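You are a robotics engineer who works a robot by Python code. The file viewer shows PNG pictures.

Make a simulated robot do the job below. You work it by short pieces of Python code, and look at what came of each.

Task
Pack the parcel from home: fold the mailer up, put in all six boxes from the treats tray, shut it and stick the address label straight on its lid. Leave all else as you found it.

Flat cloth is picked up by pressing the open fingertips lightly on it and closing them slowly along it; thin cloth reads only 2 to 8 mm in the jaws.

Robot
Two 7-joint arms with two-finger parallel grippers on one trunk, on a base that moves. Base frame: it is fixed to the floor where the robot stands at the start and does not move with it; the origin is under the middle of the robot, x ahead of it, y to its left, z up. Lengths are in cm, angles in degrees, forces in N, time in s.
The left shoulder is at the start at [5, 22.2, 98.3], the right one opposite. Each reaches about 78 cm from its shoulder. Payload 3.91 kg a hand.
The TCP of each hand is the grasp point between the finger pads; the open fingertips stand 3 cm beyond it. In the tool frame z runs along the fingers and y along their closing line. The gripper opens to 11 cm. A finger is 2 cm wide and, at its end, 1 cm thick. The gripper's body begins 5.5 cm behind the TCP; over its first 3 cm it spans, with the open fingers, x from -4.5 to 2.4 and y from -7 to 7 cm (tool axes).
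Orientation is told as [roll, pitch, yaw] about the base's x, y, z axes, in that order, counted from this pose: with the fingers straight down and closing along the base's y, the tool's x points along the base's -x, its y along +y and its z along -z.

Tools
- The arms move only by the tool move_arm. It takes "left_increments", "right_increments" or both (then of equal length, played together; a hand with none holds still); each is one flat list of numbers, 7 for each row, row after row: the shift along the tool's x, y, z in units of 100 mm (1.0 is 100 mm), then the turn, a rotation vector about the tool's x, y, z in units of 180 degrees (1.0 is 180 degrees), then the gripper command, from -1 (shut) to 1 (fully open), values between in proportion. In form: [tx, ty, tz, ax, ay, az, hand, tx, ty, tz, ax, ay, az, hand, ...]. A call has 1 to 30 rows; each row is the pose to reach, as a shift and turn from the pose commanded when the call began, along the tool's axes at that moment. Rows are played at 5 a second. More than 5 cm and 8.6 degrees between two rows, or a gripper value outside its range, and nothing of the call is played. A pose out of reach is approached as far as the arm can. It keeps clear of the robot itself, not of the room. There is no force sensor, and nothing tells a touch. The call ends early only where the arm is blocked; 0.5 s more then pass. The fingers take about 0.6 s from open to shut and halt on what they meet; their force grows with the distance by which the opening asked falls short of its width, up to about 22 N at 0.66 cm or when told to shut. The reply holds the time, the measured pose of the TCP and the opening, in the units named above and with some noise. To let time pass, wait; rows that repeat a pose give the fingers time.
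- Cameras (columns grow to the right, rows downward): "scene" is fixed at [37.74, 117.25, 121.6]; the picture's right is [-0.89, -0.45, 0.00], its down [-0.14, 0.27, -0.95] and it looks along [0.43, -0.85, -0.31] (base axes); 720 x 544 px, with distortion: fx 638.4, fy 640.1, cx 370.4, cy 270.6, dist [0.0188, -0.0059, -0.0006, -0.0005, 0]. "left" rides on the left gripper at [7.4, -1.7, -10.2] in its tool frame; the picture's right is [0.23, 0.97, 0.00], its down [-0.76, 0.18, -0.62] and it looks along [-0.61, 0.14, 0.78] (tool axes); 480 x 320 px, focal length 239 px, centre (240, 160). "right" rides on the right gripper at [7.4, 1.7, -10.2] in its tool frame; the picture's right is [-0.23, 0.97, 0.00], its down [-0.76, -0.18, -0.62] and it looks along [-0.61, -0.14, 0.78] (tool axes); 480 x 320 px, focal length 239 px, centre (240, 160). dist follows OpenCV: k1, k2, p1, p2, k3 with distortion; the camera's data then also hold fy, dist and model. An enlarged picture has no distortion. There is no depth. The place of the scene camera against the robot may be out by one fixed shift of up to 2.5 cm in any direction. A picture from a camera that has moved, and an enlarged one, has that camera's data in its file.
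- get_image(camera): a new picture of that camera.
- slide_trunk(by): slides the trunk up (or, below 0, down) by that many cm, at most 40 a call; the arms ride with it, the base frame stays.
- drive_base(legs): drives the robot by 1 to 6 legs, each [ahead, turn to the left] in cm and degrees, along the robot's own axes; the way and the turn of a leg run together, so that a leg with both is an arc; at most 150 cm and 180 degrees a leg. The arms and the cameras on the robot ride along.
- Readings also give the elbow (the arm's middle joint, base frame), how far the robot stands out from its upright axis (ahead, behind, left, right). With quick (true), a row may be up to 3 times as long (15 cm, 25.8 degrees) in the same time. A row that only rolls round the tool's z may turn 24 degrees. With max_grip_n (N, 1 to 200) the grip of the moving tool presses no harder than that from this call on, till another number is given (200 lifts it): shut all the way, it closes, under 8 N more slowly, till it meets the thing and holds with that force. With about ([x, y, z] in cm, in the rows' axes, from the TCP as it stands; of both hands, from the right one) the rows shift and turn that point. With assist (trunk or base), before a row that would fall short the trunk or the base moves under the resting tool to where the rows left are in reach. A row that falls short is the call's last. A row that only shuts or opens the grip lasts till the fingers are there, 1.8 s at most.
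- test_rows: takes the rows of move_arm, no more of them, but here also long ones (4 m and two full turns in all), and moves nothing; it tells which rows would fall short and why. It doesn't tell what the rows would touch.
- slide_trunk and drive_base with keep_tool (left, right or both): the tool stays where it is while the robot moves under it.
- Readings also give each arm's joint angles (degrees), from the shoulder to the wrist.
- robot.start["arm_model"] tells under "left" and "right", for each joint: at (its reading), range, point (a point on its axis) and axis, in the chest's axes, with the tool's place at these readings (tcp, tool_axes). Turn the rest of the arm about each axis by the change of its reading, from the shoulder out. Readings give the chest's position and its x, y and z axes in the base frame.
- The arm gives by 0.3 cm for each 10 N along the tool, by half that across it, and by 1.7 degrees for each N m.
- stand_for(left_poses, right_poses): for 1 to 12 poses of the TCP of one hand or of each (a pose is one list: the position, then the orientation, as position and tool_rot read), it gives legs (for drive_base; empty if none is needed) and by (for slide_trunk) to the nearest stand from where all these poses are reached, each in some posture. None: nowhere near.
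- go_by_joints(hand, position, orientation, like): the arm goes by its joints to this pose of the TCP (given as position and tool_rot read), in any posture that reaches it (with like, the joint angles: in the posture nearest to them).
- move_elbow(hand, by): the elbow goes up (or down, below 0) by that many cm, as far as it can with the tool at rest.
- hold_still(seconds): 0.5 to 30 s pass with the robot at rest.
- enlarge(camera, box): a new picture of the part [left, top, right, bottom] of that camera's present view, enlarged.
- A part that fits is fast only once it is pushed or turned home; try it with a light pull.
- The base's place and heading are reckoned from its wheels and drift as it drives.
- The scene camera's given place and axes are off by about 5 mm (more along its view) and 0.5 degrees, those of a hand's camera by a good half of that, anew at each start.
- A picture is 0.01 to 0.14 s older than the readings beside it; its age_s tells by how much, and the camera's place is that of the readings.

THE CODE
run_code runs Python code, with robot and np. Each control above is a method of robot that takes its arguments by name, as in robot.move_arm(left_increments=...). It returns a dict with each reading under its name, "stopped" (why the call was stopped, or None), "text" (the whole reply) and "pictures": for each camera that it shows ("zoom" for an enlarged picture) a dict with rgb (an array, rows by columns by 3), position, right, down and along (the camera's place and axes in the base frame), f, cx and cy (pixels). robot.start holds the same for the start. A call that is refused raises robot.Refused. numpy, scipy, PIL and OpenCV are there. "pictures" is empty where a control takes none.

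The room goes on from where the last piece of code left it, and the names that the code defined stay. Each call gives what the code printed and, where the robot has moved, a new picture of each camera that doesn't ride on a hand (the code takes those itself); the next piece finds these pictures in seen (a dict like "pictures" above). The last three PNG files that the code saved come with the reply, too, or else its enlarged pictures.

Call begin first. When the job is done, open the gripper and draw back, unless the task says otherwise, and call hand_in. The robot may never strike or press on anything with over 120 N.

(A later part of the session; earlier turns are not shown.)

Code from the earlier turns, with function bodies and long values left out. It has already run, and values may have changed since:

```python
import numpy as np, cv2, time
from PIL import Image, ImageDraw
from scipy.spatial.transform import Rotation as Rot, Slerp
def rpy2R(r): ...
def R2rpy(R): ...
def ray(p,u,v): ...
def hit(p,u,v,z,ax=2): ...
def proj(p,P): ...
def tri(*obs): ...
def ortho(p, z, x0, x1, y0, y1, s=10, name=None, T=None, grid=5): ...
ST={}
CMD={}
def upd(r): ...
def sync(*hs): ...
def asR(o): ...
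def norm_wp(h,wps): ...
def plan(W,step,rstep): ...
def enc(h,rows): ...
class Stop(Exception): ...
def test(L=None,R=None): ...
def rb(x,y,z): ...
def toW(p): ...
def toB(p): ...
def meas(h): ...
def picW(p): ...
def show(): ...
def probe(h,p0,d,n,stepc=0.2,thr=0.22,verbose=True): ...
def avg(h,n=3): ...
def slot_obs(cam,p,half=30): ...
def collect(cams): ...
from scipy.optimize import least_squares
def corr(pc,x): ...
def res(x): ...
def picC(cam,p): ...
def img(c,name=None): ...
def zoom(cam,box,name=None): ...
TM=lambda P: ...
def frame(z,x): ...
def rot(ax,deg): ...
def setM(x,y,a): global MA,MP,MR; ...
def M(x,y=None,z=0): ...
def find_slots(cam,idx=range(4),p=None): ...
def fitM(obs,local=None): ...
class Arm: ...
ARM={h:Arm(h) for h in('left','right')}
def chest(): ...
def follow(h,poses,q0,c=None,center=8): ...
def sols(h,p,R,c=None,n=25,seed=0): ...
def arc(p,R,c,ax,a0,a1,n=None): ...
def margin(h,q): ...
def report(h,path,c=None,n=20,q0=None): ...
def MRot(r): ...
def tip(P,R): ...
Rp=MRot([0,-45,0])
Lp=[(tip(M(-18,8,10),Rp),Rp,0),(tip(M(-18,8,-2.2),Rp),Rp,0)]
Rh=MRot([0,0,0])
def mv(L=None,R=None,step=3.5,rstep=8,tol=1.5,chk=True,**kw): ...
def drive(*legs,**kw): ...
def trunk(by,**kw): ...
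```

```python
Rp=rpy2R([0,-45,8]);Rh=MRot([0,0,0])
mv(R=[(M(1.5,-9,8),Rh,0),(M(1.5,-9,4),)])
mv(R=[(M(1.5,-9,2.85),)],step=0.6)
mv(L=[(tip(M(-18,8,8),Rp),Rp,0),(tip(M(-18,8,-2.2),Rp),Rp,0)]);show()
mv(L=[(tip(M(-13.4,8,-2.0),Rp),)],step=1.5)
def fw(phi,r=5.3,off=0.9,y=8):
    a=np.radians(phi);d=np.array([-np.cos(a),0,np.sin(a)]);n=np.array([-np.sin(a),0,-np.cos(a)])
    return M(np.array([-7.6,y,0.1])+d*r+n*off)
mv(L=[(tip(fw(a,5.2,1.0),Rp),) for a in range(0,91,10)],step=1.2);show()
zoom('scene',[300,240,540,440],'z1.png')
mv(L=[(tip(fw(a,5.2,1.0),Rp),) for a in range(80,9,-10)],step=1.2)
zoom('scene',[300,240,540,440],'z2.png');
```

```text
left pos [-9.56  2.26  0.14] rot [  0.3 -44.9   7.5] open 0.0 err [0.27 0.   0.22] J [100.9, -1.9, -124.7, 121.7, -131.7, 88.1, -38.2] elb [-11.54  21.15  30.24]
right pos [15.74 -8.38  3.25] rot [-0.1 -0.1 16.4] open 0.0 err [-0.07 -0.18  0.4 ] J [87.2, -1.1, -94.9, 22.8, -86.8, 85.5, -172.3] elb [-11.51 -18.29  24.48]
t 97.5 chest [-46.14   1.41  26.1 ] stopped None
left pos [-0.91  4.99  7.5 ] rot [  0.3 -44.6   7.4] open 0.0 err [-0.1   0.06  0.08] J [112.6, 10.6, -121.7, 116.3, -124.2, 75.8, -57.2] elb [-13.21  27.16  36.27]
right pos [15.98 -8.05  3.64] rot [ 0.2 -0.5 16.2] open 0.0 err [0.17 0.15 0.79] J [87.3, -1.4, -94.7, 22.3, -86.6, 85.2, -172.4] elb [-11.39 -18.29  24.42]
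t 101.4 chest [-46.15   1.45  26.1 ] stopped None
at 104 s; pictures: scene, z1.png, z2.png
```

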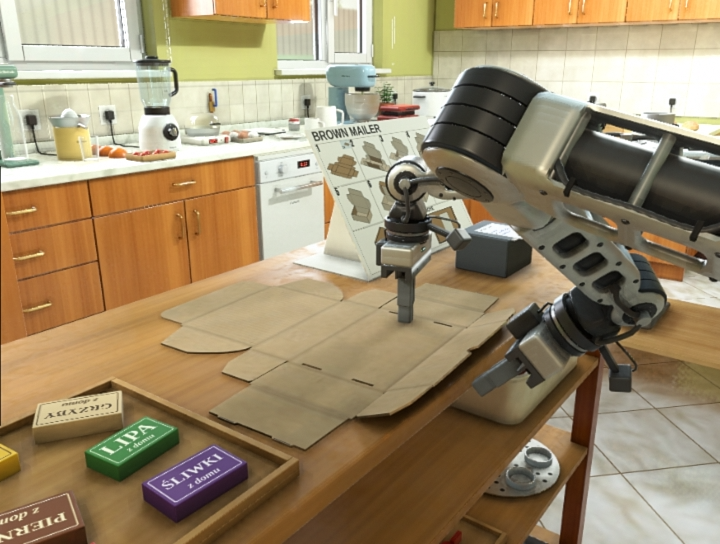

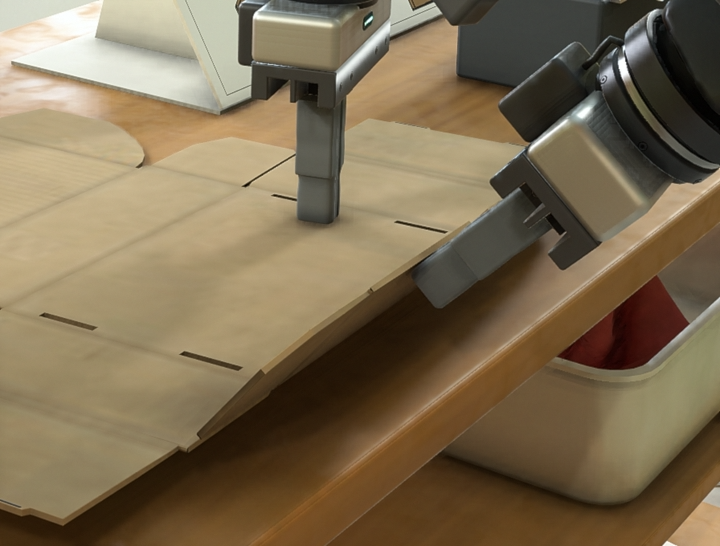

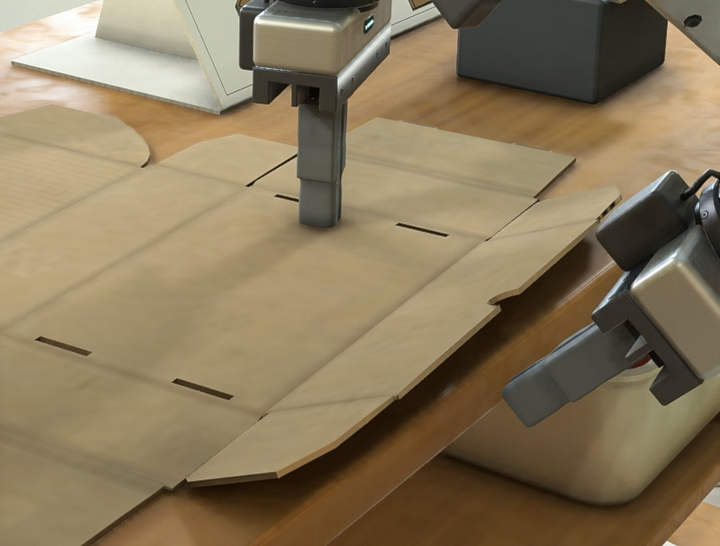

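```python
def sym(pts,s):return [(x,y*s) for x,y in pts]
# name:(parent, hinge point, outward dir, polygon)
PAN={'base':(None,None,None,[(-7.55,-11.8),(-7.55,11.8),(7.55,11.8),(7.55,-11.8)]),
'F':('base',(-7.55,0),(-1,0),[(-7.55,11.6),(-14.65,11.6),(-14.65,-11.6),(-7.55,-11.6)]),
'B':('base',(7.55,0),(1,0),[(7.55,11.6),(14.65,11.6),(14.65,-11.6),(7.55,-11.6)]),
'lid':('B',(14.65,0),(1,0),[(14.65,10.8),(29.3,10.8),(29.3,-10.8),(14.65,-10.8)]),
'T':('lid',(29.3,0),(1,0),[(29.3,10.2),(34.4,10.2),(35.45,9.7),(35.85,8.5),(35.85,-8.5),(35.45,-9.7),(34.4,-10.2),(29.3,-10.2)])}
for s,n in((1,'L'),(-1,'R')):
    ear=[(7.85,11.55),(7.85,18.3),(8.2,18.65),(12.9,18.65),(14.15,16.2),(14.45,11.55)]
    PAN['eF'+n]=('F',(0,11.55*s),(0,s),[(-x,y*s) for x,y in ear])
    PAN['eB'+n]=('B',(0,11.55*s),(0,s),sym(ear,s))
    PAN['O'+n]=('base',(0,11.8*s),(0,s),sym([(-7.7,11.8),(-7.7,19.0),(7.7,19.0),(7.7,11.8)],s))
    PAN['br'+n]=('O'+n,(0,19.0*s),(0,s),sym([(-7.2,19.0),(-7.2,19.6),(7.2,19.6),(7.2,19.0)],s))
    PAN['I'+n]=('br'+n,(0,19.6*s),(0,s),sym([(-7.2,19.6),(-6.95,26.55),(-5.4,26.55),(-5.3,26.85),(-2.7,26.85),(-2.6,26.55),(2.6,26.55),(2.7,26.85),(5.3,26.85),(5.4,26.55),(6.95,26.55),(7.2,19.6)],s))
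    PAN['D'+n]=('lid',(0,10.8*s),(0,s),sym([(14.9,10.8),(15.3,12.4),(17.5,15),(21,16.9),(26.3,16.9),(28.6,10.8)],s))
ANG={k:0. for k in PAN}
def panT(n,A=None):
    A=A or ANG;par,h,o,_=PAN[n]
    if par is None:return MR,MP+[0,0,0.12]
    Rp,tp=panT(par,A);h=np.array([*h,0.]);ax=np.cross([*o,0],[0,0,1]);Rl=rot(ax,A[n]) 
    return Rp@Rl,tp+Rp@(h-Rl@h)
def pp(n,x,y,w=0,A=None):
    R,t=panT(n,A);return R@np.array([x,y,w],float)+t
def overlay(p,name=None,only=None,col=(255,0,0),scale=1):
    im=np.ascontiguousarray(p['rgb']).copy()
    if scale!=1:im=cv2.resize(im,None,fx=scale,fy=scale,interpolation=cv2.INTER_CUBIC)
    for n in only or PAN:
        P=np.array([pp(n,x,y) for x,y in PAN[n][3]])
        for a,b in zip(P,np.roll(P,-1,0)):
            L=a+(b-a)*np.linspace(0,1,8)[:,None];L=L[(L-p['position'])@p['along']>1.5]
            if len(L)>1:cv2.polylines(im,[np.clip((proj(p,L)+.5)*scale*16-8,-1e6,1e6).astype(np.int32)],False,col,1,cv2.LINE_AA,4)
    if name:Image.fromarray(im).save(name)
    return im
def fitpts(obs,free,pose=False):
    def f(x):
        for k,v in zip(free,x):ANG[k]=v
        if pose:setM(*x[-3:])
        return np.concatenate([proj(p,pp(n,a,b))[0]-uv for p,n,a,b,uv in obs])
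    s=least_squares(f,[ANG[k] for k in free]+([MP[0],MP[1],MA] if pose else []));f(s.x)
    print({k:round(ANG[k],1) for k in free},MP,round(MA,2),'res px',np.abs(s.fun).max().round(1))
z=zoom('scene',[200,240,540,470])
setM(13.5,0.5,4);ANG['F']=25
o=find_slots('scene');print(o);fitM(o)
overlay(z,'z1.png');show()
```

```text
[(0, array([ 9.13, 11.94])), (1, array([17.14, 12.39])), (3, array([ 10.51, -10.43]))]
M [13.82  0.97  3.44] res 0.05 [0, 1, 3]
left pos [-5.    3.63  2.21] rot [  0.2 -45.    7.5] open 0.0 err [-0.07 -0.07  0.07] J [105.5, 4.0, -124.9, 118.8, -130.7, 81.1, -45.7] elb [-12.06  24.1   32.92]
right pos [15.8  -8.36  3.38] rot [ 0.  -0.2 16.3] open 0.0 err [ 0.   -0.16  0.53] J [87.1, -1.4, -94.8, 22.3, -86.7, 85.3, -172.5] elb [-11.39 -18.29  24.42]
t 103.5 chest [-46.12   1.43  26.11] stopped None
at 104 s; pictures: z1.png
```

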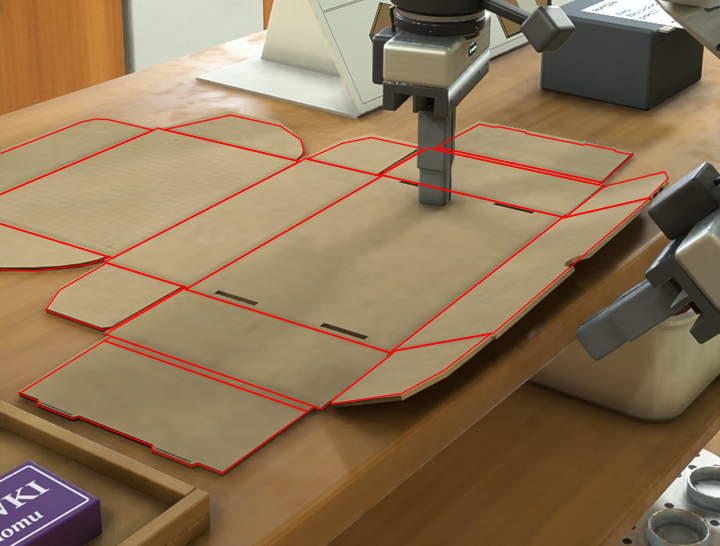

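```python
mv(R=[(M(1.5,-9,10),),([6,-22,16],[0,0,0])])
def pinchF(phi,y,xs,lean=0,r=6.0,c=None):
    a=np.radians(phi);d=np.array([-np.cos(a),0,np.sin(a)]);n=np.array([-np.sin(a),0,-np.cos(a)])
    R=rot(n,lean)@frame(-d,[0,-xs,0])
    return (np.array(c)+[0,y,0]+d*r,R)
for h,y,xs in(('left',4,1),('right',-4,-1),('left',4,-1)):
  for lean in(0,30,-30):
    for c in ([-46,1.4,26],[-40,1.4,30]):
        print(h,xs,lean,c)
        path=[pinchF(a,y,xs,lean,c=[0,0,0]) for a in range(25,136,10)]
        ss=sols(h,*path[6],c=c,n=10)
        for q,el in ss:
            o=follow(h,path[6::-1],q,c)[::-1]+follow(h,path[7:],q,c)
            print('   ',q.round(),el.round(),''.join('.' if x[1]<.3 else 'X' for x in o))
```

```text
left 1 0 [-46, 1.4, 26]
    [ 102.   16. -107.   92.  -83.   74.  -16.] [-12.  30.  32.] ...........X
    [  65.   12.  -60.   92. -121.  111.  -24.] [-14.  28.  14.] ...........X
left 1 0 [-40, 1.4, 30]
    [  92.   20. -102.  106.  -96.   78.   -3.] [-6. 32. 31.] ............
    [  59.   17.  -66.  106. -121.  109.  -14.] [-10.  30.  16.] ............
left 1 30 [-46, 1.4, 26]
    [ 104.   31. -114.  101.  -69.   42.  -33.] [-15.  38.  31.] .X..........
    [  38.    1.  -21.  101. -135.  112.  -47.] [-21.  24.   4.] .X..........
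left 1 30 [-40, 1.4, 30]
    [ 116.   24. -137.  114.  -70.   20.  -23.] [-9. 35. 41.] .XX.........
    [  28.   11.  -29.  114. -131.  106.  -40.] [-20.  28.   5.] .XX.........
left 1 -30 [-46, 1.4, 26]
    [  88.    0.  -94.   75. -104.  113.  -16.] [-11.  22.  25.] ..........XX
left 1 -30 [-40, 1.4, 30]
    [  84.    2.  -98.   89. -102.  111.   -2.] [-5. 23. 27.] ...........X
right -1 0 [-46, 1.4, 26]
    [ 102.   21. -107.   96.  -85.   75.  -18.] [-13. -30.  31.] ...........X
    [  65.   17.  -59.   96. -119.  111.  -25.] [-14. -28.  14.] ...........X
right -1 0 [-40, 1.4, 30]
    [  91.   26. -101.  109.  -98.   79.   -5.] [ -7. -32.  30.] ............
    [  57.   21.  -62.  109. -122.  110.  -16.] [-11. -30.  15.] ............
right -1 30 [-46, 1.4, 26]
    [  88.    6.  -94.   81. -104.  113.  -16.] [-11. -22.  25.] ..........XX
right -1 30 [-40, 1.4, 30]
    [  85.    8.  -99.   94. -102.  111.   -2.] [ -5. -23.  27.] ...........X
right -1 -30 [-46, 1.4, 26]
    [  98.   38. -108.  102.  -74.   48.  -34.] [-16. -38.  29.] ............
    [  37.    6.  -19.  102. -132.  113.  -48.] [-22. -23.   3.] ............
right -1 -30 [-40, 1.4, 30]
    [ 109.   35. -129.  115.  -79.   29.  -23.] [-11. -37.  37.] ............
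    [  26.   13.  -24.  115. -129.  107.  -43.] [-20. -27.   5.] ............
left -1 0 [-46, 1.4, 26]
left -1 0 [-40, 1.4, 30]
left -1 30 [-46, 1.4, 26]
    [ 68.  32. -68. 101.  83. -73. -29.] [-16.  38.  17.] ............
left -1 30 [-40, 1.4, 30]
    [ 54.  34. -63. 114.  71. -75. -22.] [-14.  39.  16.] ............
left -1 -30 [-46, 1.4, 26]
    [  88.    0.  -94.   75. -104.  113.  164.] [-11.  22.  25.] XXXXXX....XX
left -1 -30 [-40, 1.4, 30]
at 107 s; pictures: scene
```

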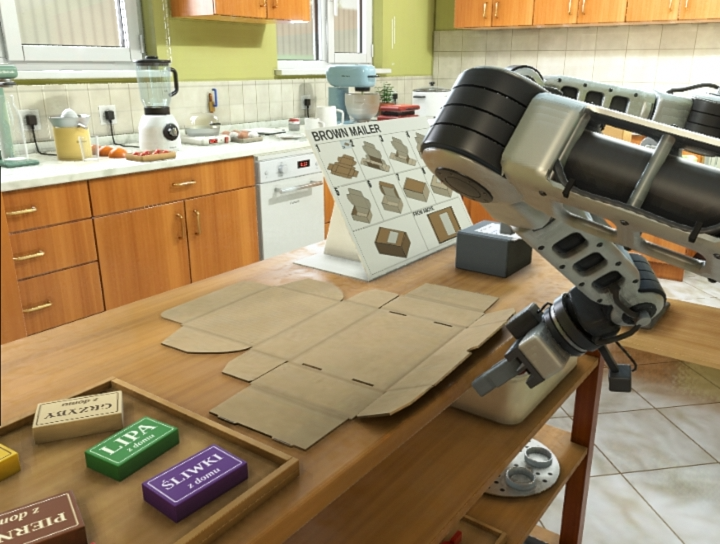

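```python
def K(h):return 'L' if h=='left' else 'R'
def fine(h,n=2,eps=0.1):
    p,R,g=CMD[h]
    for i in range(n):
        pm,Rm=meas(h);e=p-pm;er=R@Rm.T
        if np.linalg.norm(e)<eps and np.degrees(Rot.from_matrix(er).magnitude())<0.5:break
        mv(**{K(h):[(p+e,er@R,g)]},chk=False);CMD[h]=[p,R,g]
    return meas(h)[0]-p
def grip(h,g,**kw):
    mv(**{K(h):[(None,None,g),(None,None,g)]},chk=False,**kw);return ST[h+'_opening']
mv(L=[(tip(M(-19,8,4),Rp),),([-8,16,18],[0,-30,0]),([-6,20,36],[0,-10,0])])
def pinchF(phi,y,lean=0,r=6.0,xs=-1,off=0):
    a=np.radians(phi);d=np.array([-np.cos(a),0,np.sin(a)]);n=np.array([-np.sin(a),0,-np.cos(a)])
    R=rot(n,lean)@frame(-d,[0,-xs,0])
    return (M(np.array([-7.55,y,0.12])+d*r+n*off),MR@R)
mv(R=[([0,-14,18],[0,0,-90],1.8)])
mv(R=[pinchF(60,-4,r=16),pinchF(25,-4,r=12)]);print(fine('right'));show()
z=zoom('scene',[340,240,580,440]);overlay(z,'z1.png');overlay(img('right'),'r.png',scale=2);
```

```text
[-0.    0.32 -0.06]
left pos [-6.22 19.84 35.9 ] rot [-0.2 -9.9 -0.4] open 0.0 err [-0.22 -0.16 -0.1 ] J [143.9, 40.1, -106.2, 94.5, -56.0, 100.6, -127.4] elb [-26.43  41.28  45.28]
right pos [-4.34 -3.81  5.13] rot [ 65.1  -0.3 -86.6] open 1.84 err [-0.    0.32 -0.06] J [100.6, 13.2, -130.0, 130.1, -162.9, 94.5, 41.9] elb [-11.83 -26.2   30.2 ]
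t 116.5 chest [-46.08   1.36  26.08] stopped None
at 116 s; pictures: scene, z1.png, r.png
```

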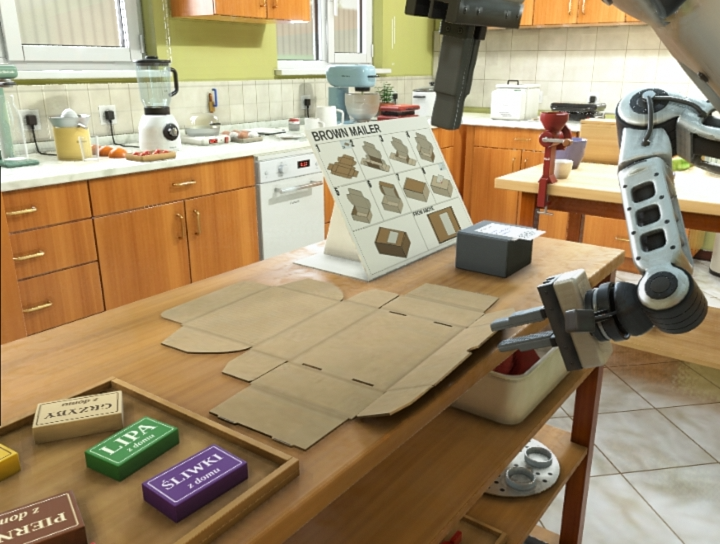

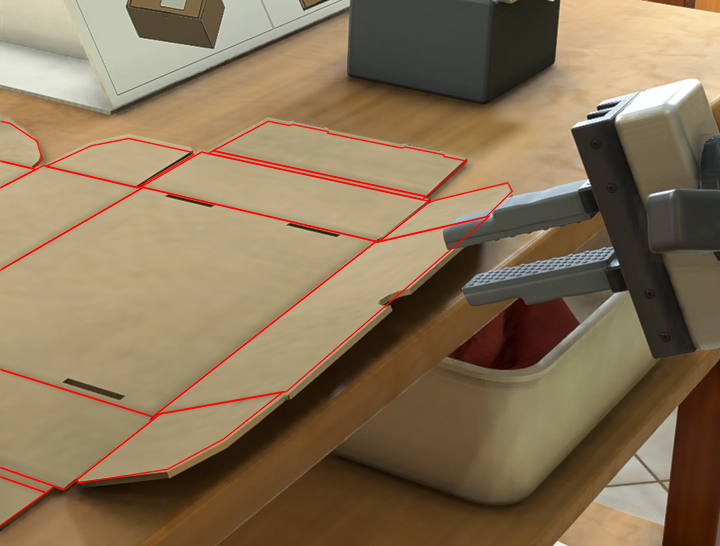

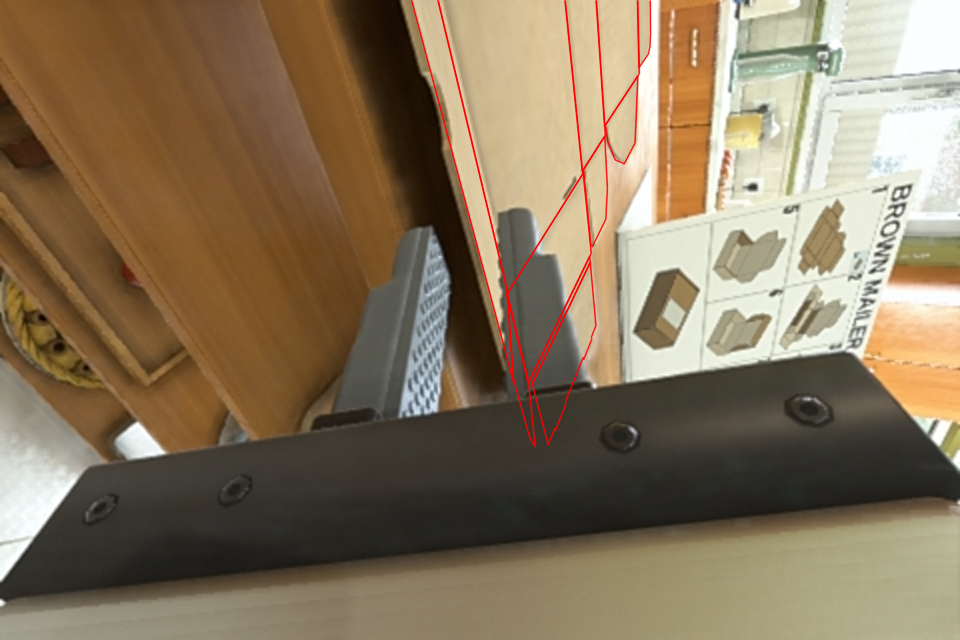

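```python
def elbow(h,by):
    r=upd(robot.move_elbow(hand=h,by=by));print(h,ST[h+'_joint angles'],toW(ST[h+'_elbow']),[l for l in r['text'].split('\n') if 'reach' in l])
elbow('right',-8)
mv(R=[pinchF(24,-4,r=7.5)],step=1.5);print(fine('right'));print(grip('right',0))
z=zoom('scene',[340,240,580,440],'z1.png')
setM(6.0,-1,0)
p,R=pinchF(24,-4,r=7.5)
mv(R=[(p+[0,0,0.15],R)],step=1.2,rstep=2);show()
z=zoom('scene',[220,240,600,500]);overlay(z,'z2.png');
```

```text
right [100.0, 14.1, -129.1, 130.3, -163.2, 94.8, 40.6] [-12.16 -26.5   29.82] ['right hand out of reach, approached as far as the arm can: row 1']
[-0.1  -0.07  0.15]
0.26
left pos [-6.21 19.87 35.9 ] rot [ -0.1 -10.   -0.2] open 0.0 err [-0.21 -0.13 -0.1 ] J [143.7, 40.3, -106.3, 94.9, -56.2, 100.3, -127.3] elb [-26.4   41.36  45.36]
right pos [-8.51 -4.85  3.27] rot [ 66.1   0.2 -90. ] open 0.26 err [-0.11  0.15 -0.05] J [99.4, 3.8, -136.8, 133.5, -159.8, 104.7, 56.0] elb [-11.57 -21.36  29.74]
t 122.1 chest [-45.91   1.39  26.27] stopped None
at 122 s; pictures: scene, z1.png, z2.png
```

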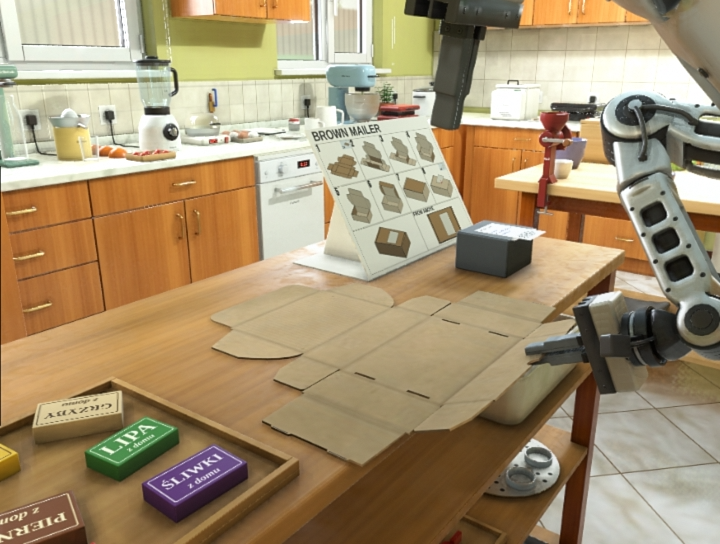

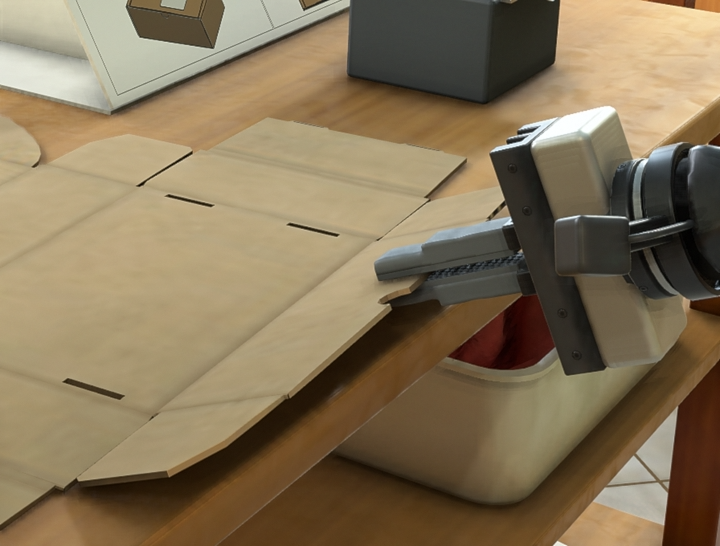

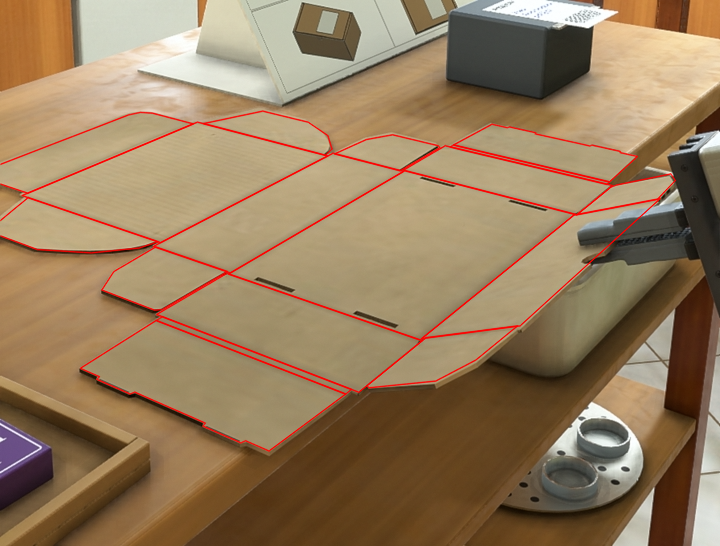

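```python
grip('right',1.8)
fitM(find_slots('scene')+find_slots('left'))
mv(R=[pinchF(24,-4,r=5.2)],step=1.2);print(fine('right'));print(grip('right',0))
mv(R=[pinchF(a,-4,r=5.2) for a in range(30,61,5)]);show()
ANG['F']=60;z=zoom('scene',[300,240,600,470]);overlay(z,'z1.png')
mv(R=[pinchF(a,-4,r=5.2) for a in range(65,91,5)]);show()
ANG['F']=90;z=zoom('scene',[300,240,600,470]);overlay(z,'z2.png');
```

```text
M [ 5.93 -0.88  0.08] res 0.12 [0, 1, 2, 3, 0, 1, 2]
[0.03 0.07 0.06]
0.28
left pos [-6.2  19.95 36.  ] rot [ -0.2 -10.1  -0.2] open 0.0 err [-0.2  -0.05  0.  ] J [143.9, 40.0, -106.2, 94.4, -56.0, 100.6, -127.5] elb [-26.56  40.95  45.14]
right pos [-4.13 -4.72  4.8 ] rot [ 30.2   0.  -90. ] open 0.28 err [0.09 0.18 0.18] J [113.2, 19.7, -123.5, 121.5, -116.5, 64.1, 20.0] elb [-14.36 -29.43  36.24]
t 127.6 chest [-45.99   1.28  26.06] stopped None
left pos [-6.22 19.92 35.99] rot [ -0.1 -10.1  -0.3] open 0.0 err [-0.22 -0.08 -0.01] J [143.9, 40.0, -106.2, 94.5, -56.0, 100.6, -127.4] elb [-26.56  40.95  45.14]
right pos [-1.56 -4.6   5.53] rot [ -0.1   0.1 -90.1] open 0.28 err [0.05 0.3  0.21] J [106.9, 20.1, -114.9, 94.6, -74.6, 70.5, -21.5] elb [-13.23 -29.25  33.68]
t 129.3 chest [-46.     1.27  26.06] stopped None
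at 129 s; pictures: scene, z1.png, z2.png
```

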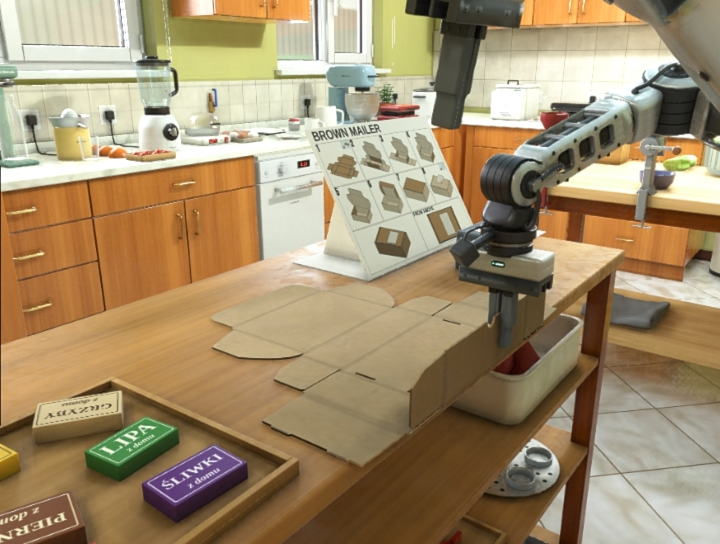

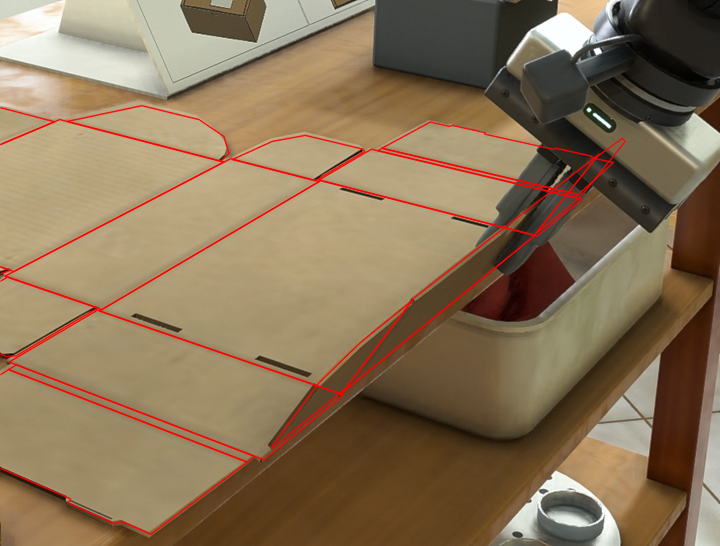

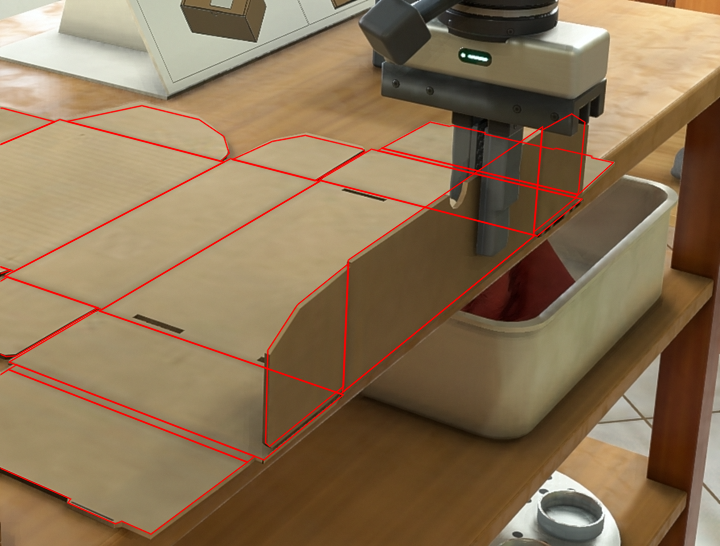

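```python
mv(R=[(None,None,g) for g in (1,2,4,6,8,11,11)])
z=zoom('scene',[340,260,580,460]);ANG['F']=60;overlay(z,'z1.png')
upd(robot.hold_still(seconds=5))
z2=zoom('scene',[340,260,580,460],'z2.png')
```

```text
at 137 s; pictures: scene, z1.png, z2.png
```

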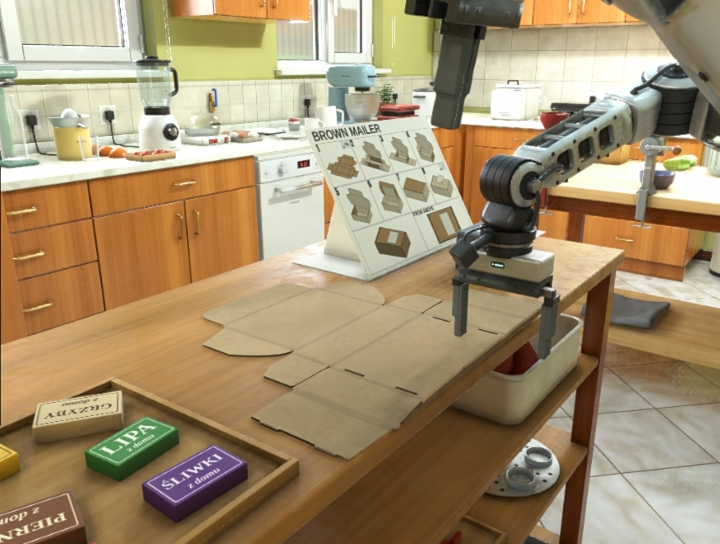

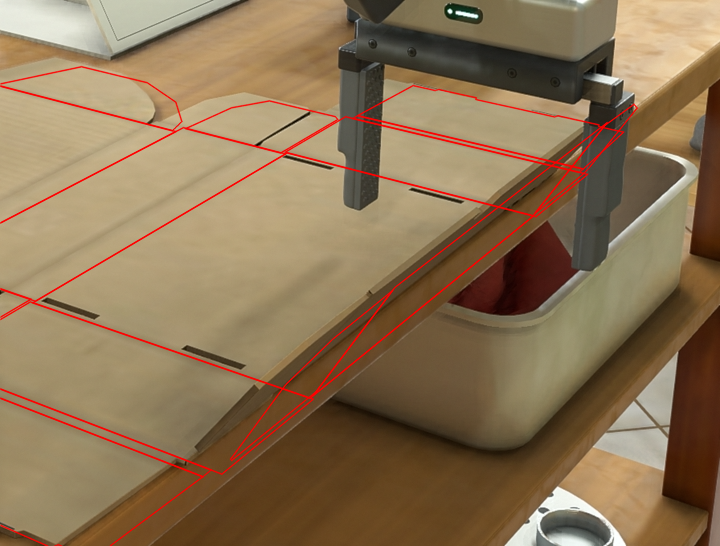

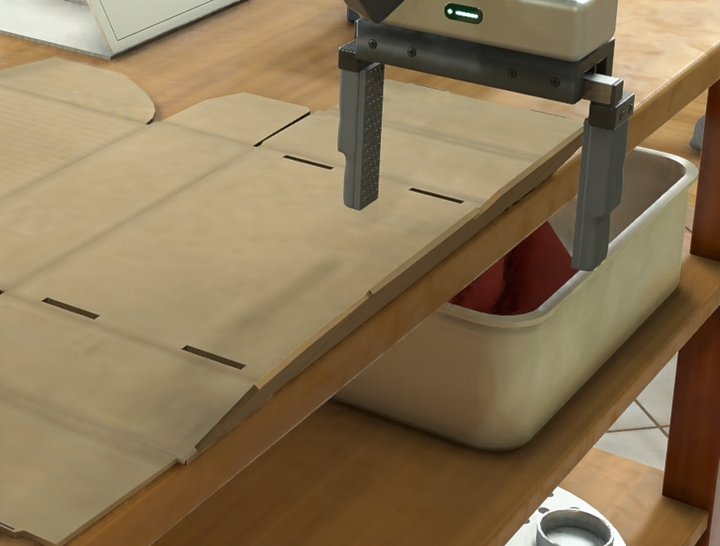

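```python
setM(8,-0.5,0);fitM(find_slots('scene')+find_slots('left'))
fitpts([(z2,'eFL',-12.9,18.65,(257,388)),(z2,'F',-14.65,11.6,(370,293))],['F'])
overlay(z2,'z1.png');
```

```text
M [ 7.62 -0.78  0.26] res 0.13 [0, 1, 2, 3, 0, 1]
{'F': np.float64(53.2)} [ 7.62 -0.78  0.  ] 0.26 res px 3.1
at 137 s; pictures: z1.png
```

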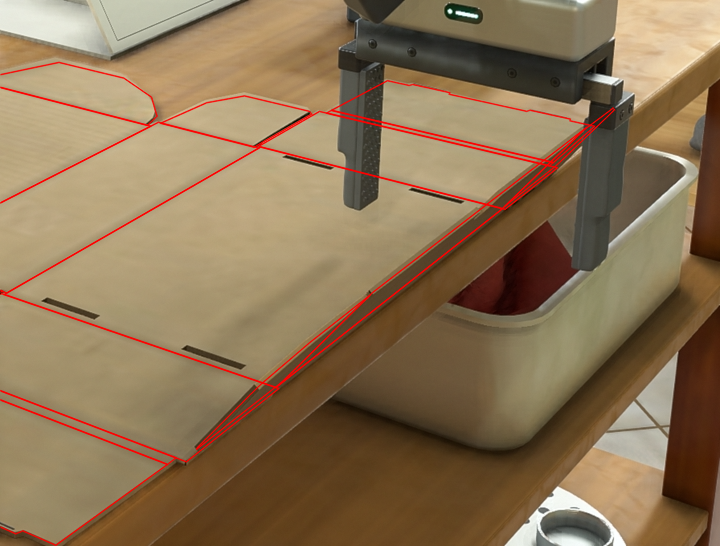

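```python
mv(R=[pinchF(90,-4,r=12)+(11,),pinchF(53,-3,r=12)+(3,),pinchF(53,-3,r=5.2)]);print(fine('right'));print(grip('right',0))
setM(4.5,-1,0)
mv(R=[pinchF(53,-3,r=5.2)],step=1.2)
mv(R=[pinchF(a,-3,r=5.2) for a in list(range(60,126,5))+[128]]);show()
ANG['F']=128;z=zoom('scene',[340,240,600,440]);overlay(z,'z1.png')
mv(R=[pinchF(a,-3,r=5.2) for a in list(range(120,89,-5))+[87]])
mv(R=[(None,None,g) for g in (1,2,4,4)])
fitM(find_slots('scene')+find_slots('left'))
ANG['F']=87;z2=zoom('scene',[360,280,580,450]);overlay(z2,'z2.png');
```

```text
[0.11 0.17 0.09]
0.26
left pos [-6.2  19.94 35.98] rot [ -0.1 -10.1  -0.3] open 0.0 err [-0.2  -0.06 -0.02] J [143.8, 40.1, -106.2, 94.6, -56.1, 100.5, -127.4] elb [-26.31  41.36  45.31]
right pos [ 0.51 -4.01  4.33] rot [-37.4   0.  -89.7] open 0.26 err [ 0.36 -0.01  0.11] J [90.8, 1.7, -112.3, 42.3, -49.7, 105.6, -51.7] elb [-11.29 -19.79  25.77]
t 145.2 chest [-45.97   1.35  26.2 ] stopped None
M [ 4.71 -1.1   0.31] res 0.12 [1, 2, 0, 1]
at 148 s; pictures: scene, z1.png, z2.png
```

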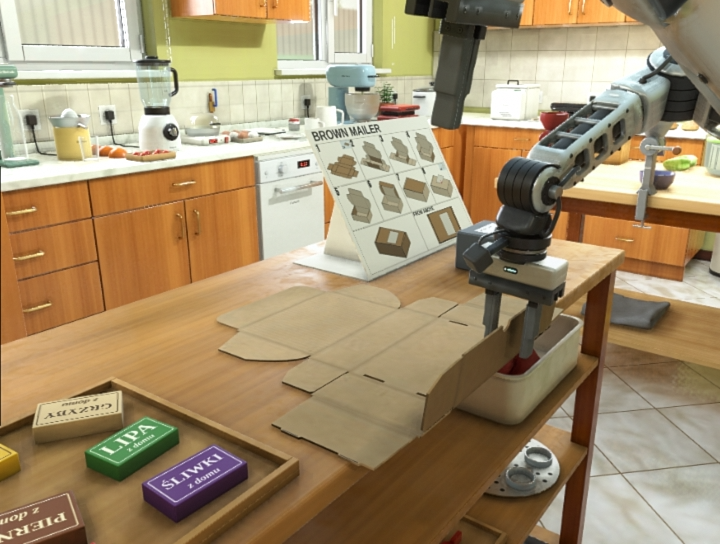

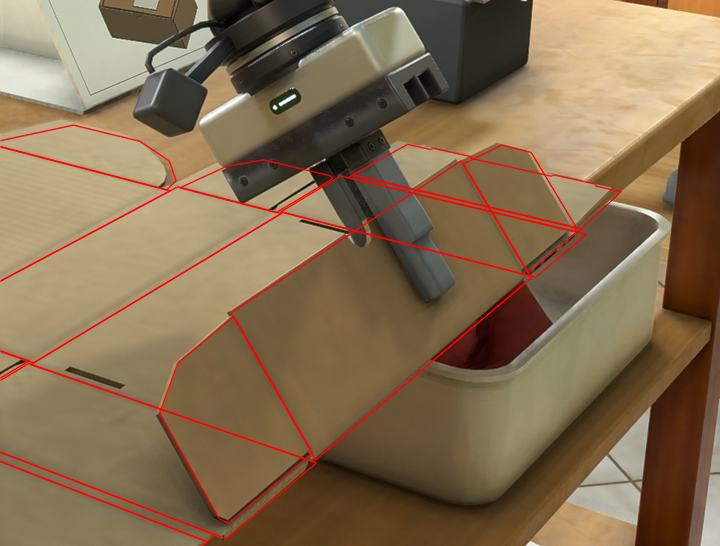

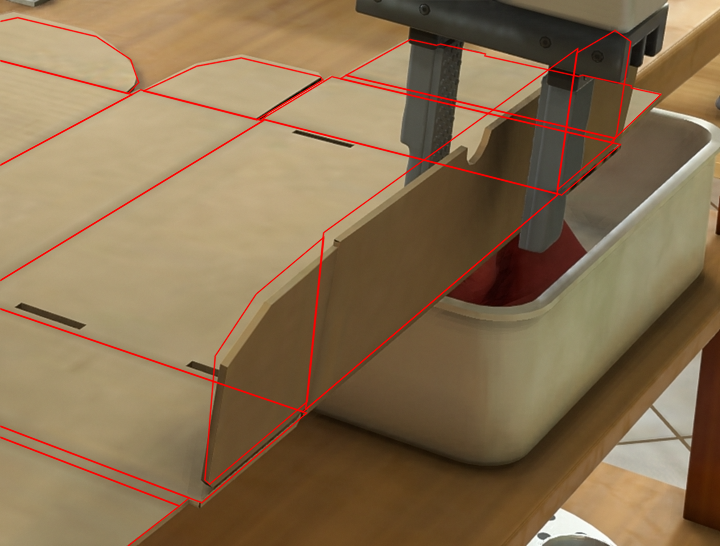

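```python
fitpts([(z2,'F',-14.65,11.6,(337,243))],['F'])
a0=ANG['F']
mv(R=[pinchF(a0,-3,r=5.4)]);print(fine('right'));print(grip('right',0))
setM(2.5,-2,0)
mv(R=[pinchF(a0,-3,r=5.4)],step=1.2)
mv(R=[pinchF(a,-3,r=5.4) for a in list(range(85,136,5))+[138]]);show()
ANG['F']=138;z=zoom('scene',[340,240,600,440]);overlay(z,'z1.png')
mv(R=[pinchF(a,-3,r=5.4) for a in list(range(130,89,-5))+[88]])
mv(R=[(None,None,g) for g in (1,2,4,4)])
fitM(find_slots('scene')+find_slots('left'))
ANG['F']=88;z2=zoom('scene',[380,280,600,450]);overlay(z2,'z2.png');
```

```text
{'F': np.float64(81.9)} [ 4.71 -1.1   0.  ] 0.31 res px 4.7
[0.11 0.01 0.09]
0.25
left pos [-6.3  19.8  36.08] rot [ -0.1 -10.1  -0.2] open 0.0 err [-0.3  -0.2   0.08] J [143.8, 40.2, -106.3, 94.8, -56.2, 100.3, -127.3] elb [-26.42  41.57  45.27]
right pos [-0.98 -5.01  3.82] rot [-47.4   0.  -90.2] open 0.28 err [ 0.06 -0.01  0.09] J [87.1, -0.4, -114.0, 34.6, -45.2, 114.0, -54.7] elb [-10.97 -18.83  24.09]
t 154.3 chest [-45.97   1.36  26.27] stopped None
M [ 2.46 -1.96 -0.1 ] res 0.08 [1, 2, 1]
at 158 s; pictures: scene, z1.png, z2.png
```

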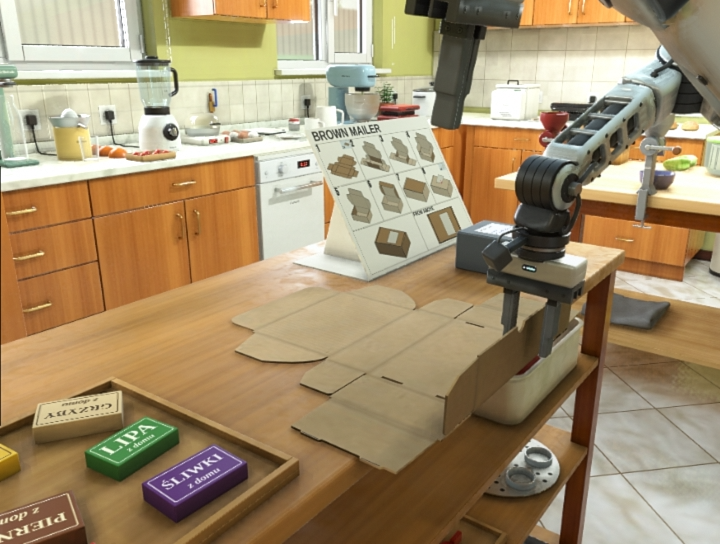

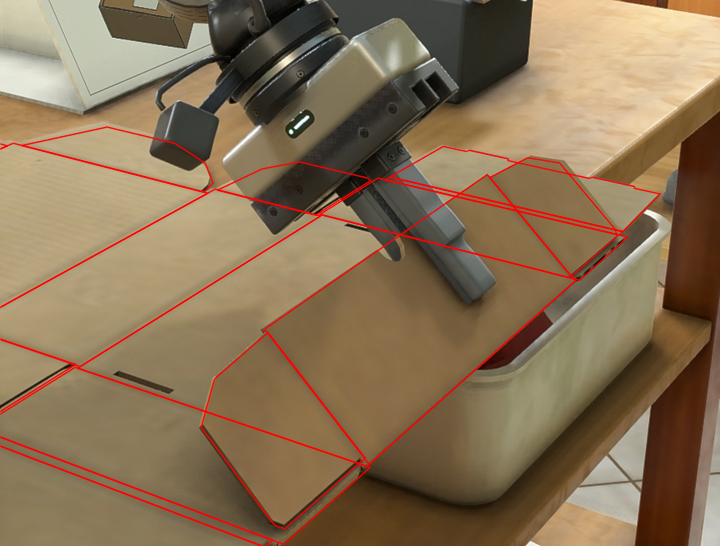

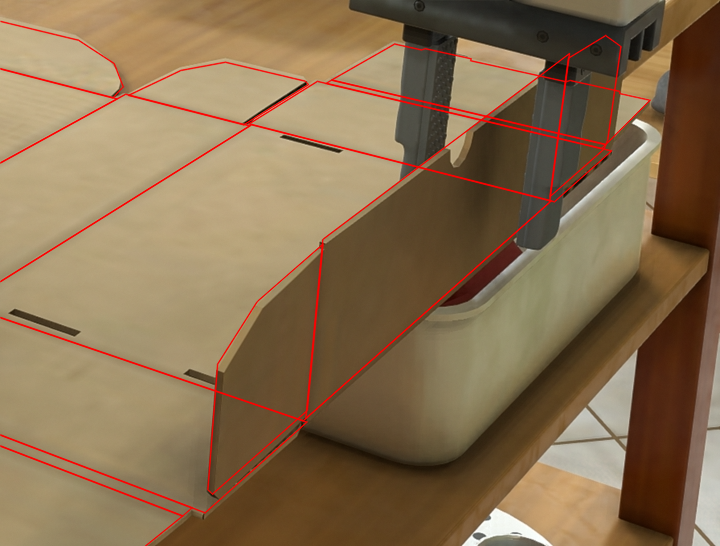

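```python
ANG['F']=87.5
mv(R=[pinchF(87.5,-3,r=5.4)]);print(grip('right',0))
mv(R=[pinchF(a,-3,r=5.4) for a in (80,72,65,58)]);show()
ANG['F']=58;z=zoom('scene',[300,240,620,480]);overlay(z,'z1.png')
mv(R=[pinchF(a,-3,r=5.4) for a in (65,72,80,85)])
mv(R=[(None,None,g) for g in (1,2,4,4)])
fitM(find_slots('scene')+find_slots('left'))
ANG['F']=87.5;z2=zoom('scene',[380,280,600,450]);overlay(z2,'z2.png');
```

```text
0.27
left pos [-6.26 19.78 36.07] rot [ -0.1 -10.   -0.3] open 0.0 err [-0.26 -0.22  0.07] J [143.8, 40.2, -106.2, 94.8, -56.1, 100.4, -127.3] elb [-26.65  41.28  45.28]
right pos [-7.91 -4.94  4.8 ] rot [ 31.8   0.  -89.9] open 0.27 err [0.05 0.   0.1 ] J [120.8, 13.5, -129.9, 129.7, -119.0, 61.0, 34.2] elb [-15.27 -26.22  40.01]
t 160.9 chest [-46.07   1.4   26.15] stopped None
M [ 2.48 -2.   -0.15] res 0.12 [1, 2, 1]
at 164 s; pictures: scene, z1.png, z2.png
```

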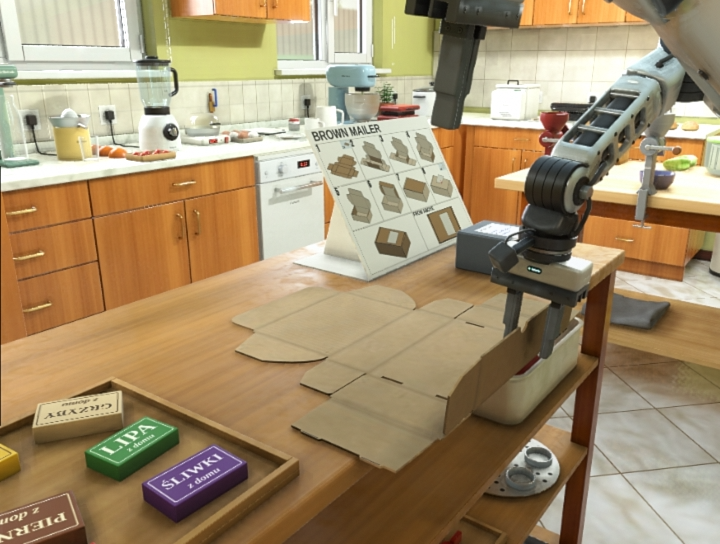

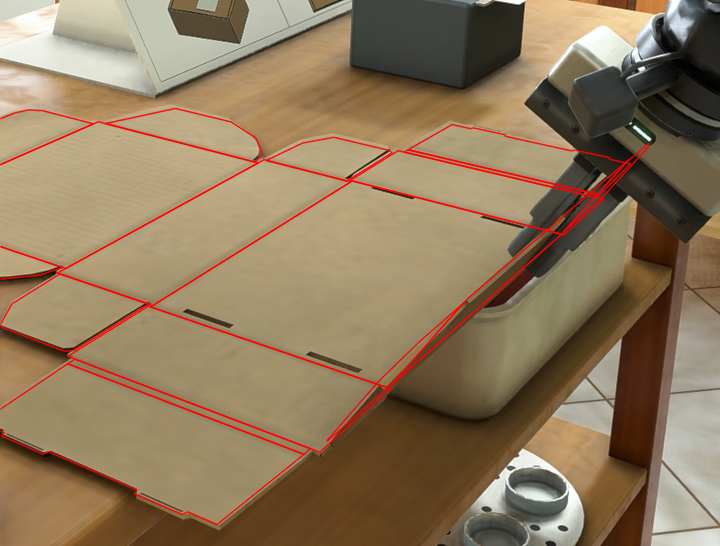

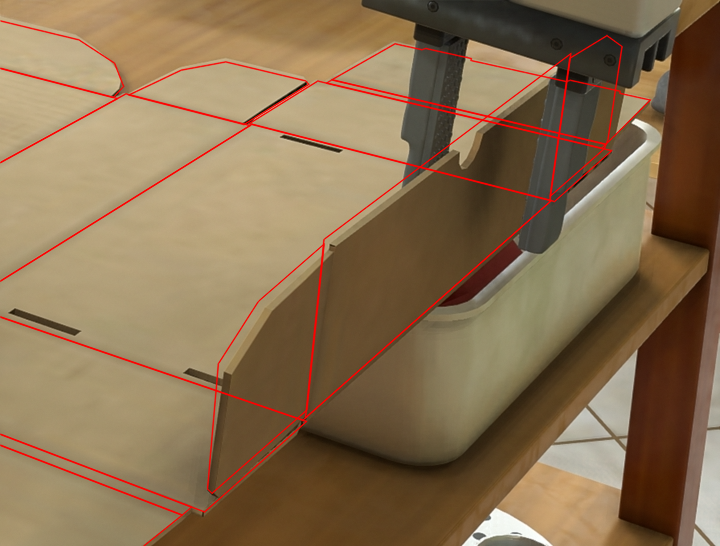

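```python
mv(R=[pinchF(84,-3,r=5.4)]);print(grip('right',0))
mv(R=[pinchF(a,-3,r=5.4) for a in list(range(90,136,5))+[138]]);show()
upd(robot.hold_still(seconds=10))
mv(R=[pinchF(a,-3,r=5.4) for a in list(range(130,89,-5))])
mv(R=[(None,None,g) for g in (1,2,4,4)])
fitM(find_slots('scene')+find_slots('left'))
ANG['F']=88;z2=zoom('scene',[380,280,600,450]);overlay(z2,'z2.png');
upd(robot.hold_still(seconds=10))
z3=zoom('scene',[380,280,600,450]);overlay(z3,'z3.png');
```

```text
0.25
left pos [-6.3  19.77 36.09] rot [ -0.1 -10.1  -0.3] open 0.0 err [-0.3  -0.23  0.09] J [143.8, 40.1, -106.2, 94.7, -56.1, 100.5, -127.4] elb [-26.65  41.28  45.28]
right pos [-0.77 -4.9   3.86] rot [-47.3   0.1 -90.6] open 0.25 err [0.29 0.09 0.13] J [87.9, -0.8, -116.6, 34.6, -42.6, 113.4, -55.0] elb [-11.31 -18.34  24.15]
t 167.4 chest [-45.93   1.41  26.24] stopped None
M [ 2.18 -1.94 -0.09] res 0.07 [1, 2, 1]
at 191 s; pictures: scene, z2.png, z3.png
```

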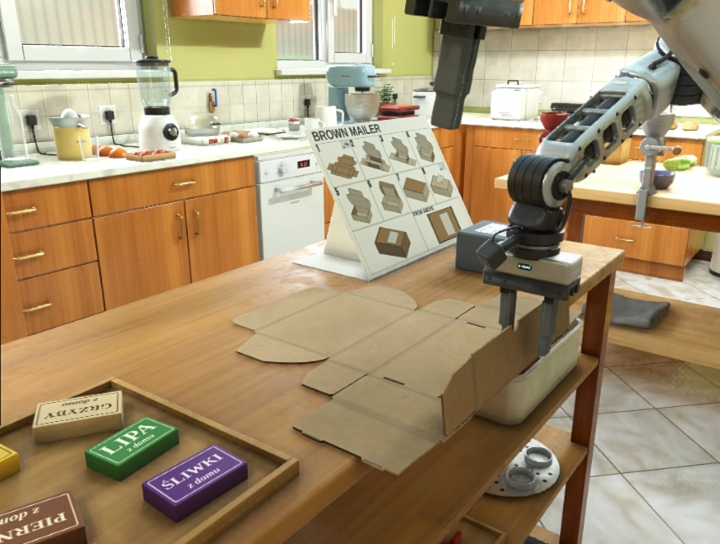

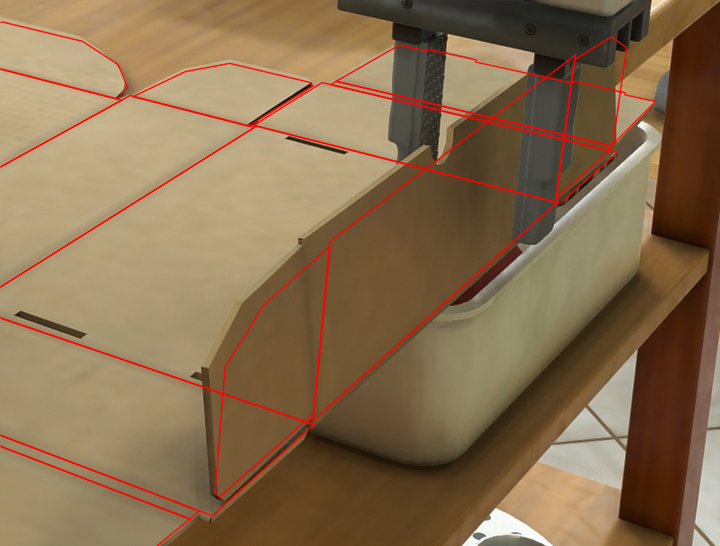

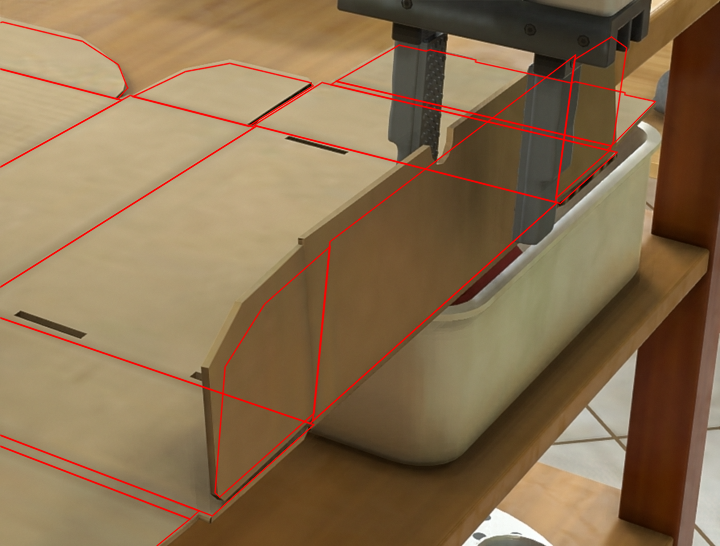

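```python
fitpts([(z3,'F',-14.65,11.6,(301,240))],['F'])
a0=ANG['F']
mv(R=[pinchF(a0,-3,r=5.4)]);print(grip('right',0))
mv(R=[pinchF(a,-3,r=5.4) for a in (90,85,80)])
upd(robot.hold_still(seconds=20))
mv(R=[pinchF(a,-3,r=5.4) for a in (85,90)])
mv(R=[(None,None,g) for g in (1,2,4,4)])
fitM(find_slots('scene')+find_slots('left'))
ANG['F']=90;z2=zoom('scene',[380,280,600,450]);overlay(z2,'z2.png');
```

```text
{'F': np.float64(96.6)} [ 2.18 -1.94  0.  ] -0.09 res px 5.5
0.26
M [ 2.06 -2.13 -0.12] res 0.05 [1, 2, 1]
at 216 s; pictures: scene, z2.png
```

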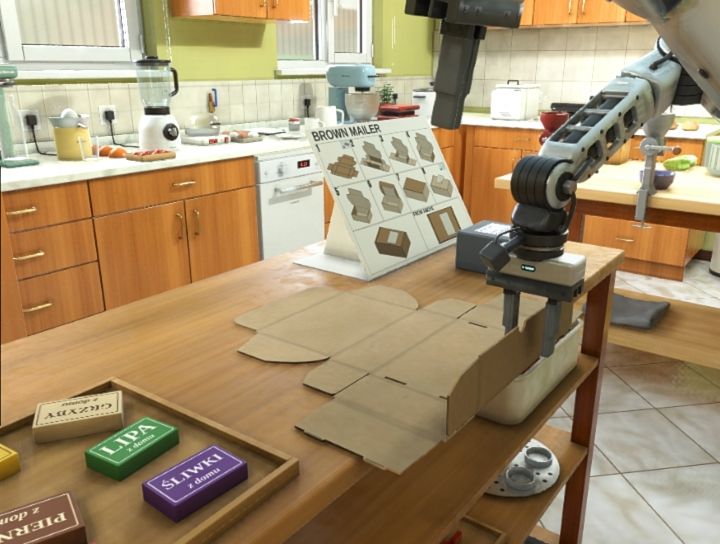

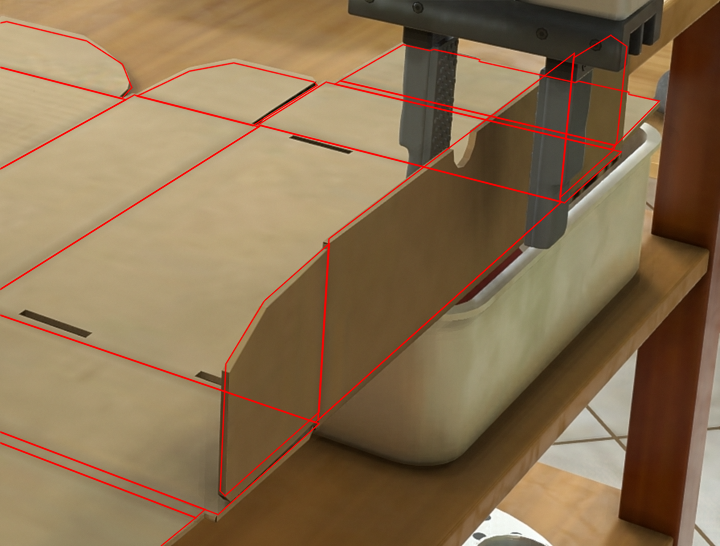

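```python
ANG['F']=90.5
s=img('scene');a=ortho(s,0,-12,60,-55,45,s=9,name='os.png',grid=5)
pl=img('left');ortho(pl,0,-12,60,-40,60,s=9,name='ol.png',grid=5);
```

```text
at 216 s; pictures: os.png, ol.png
```

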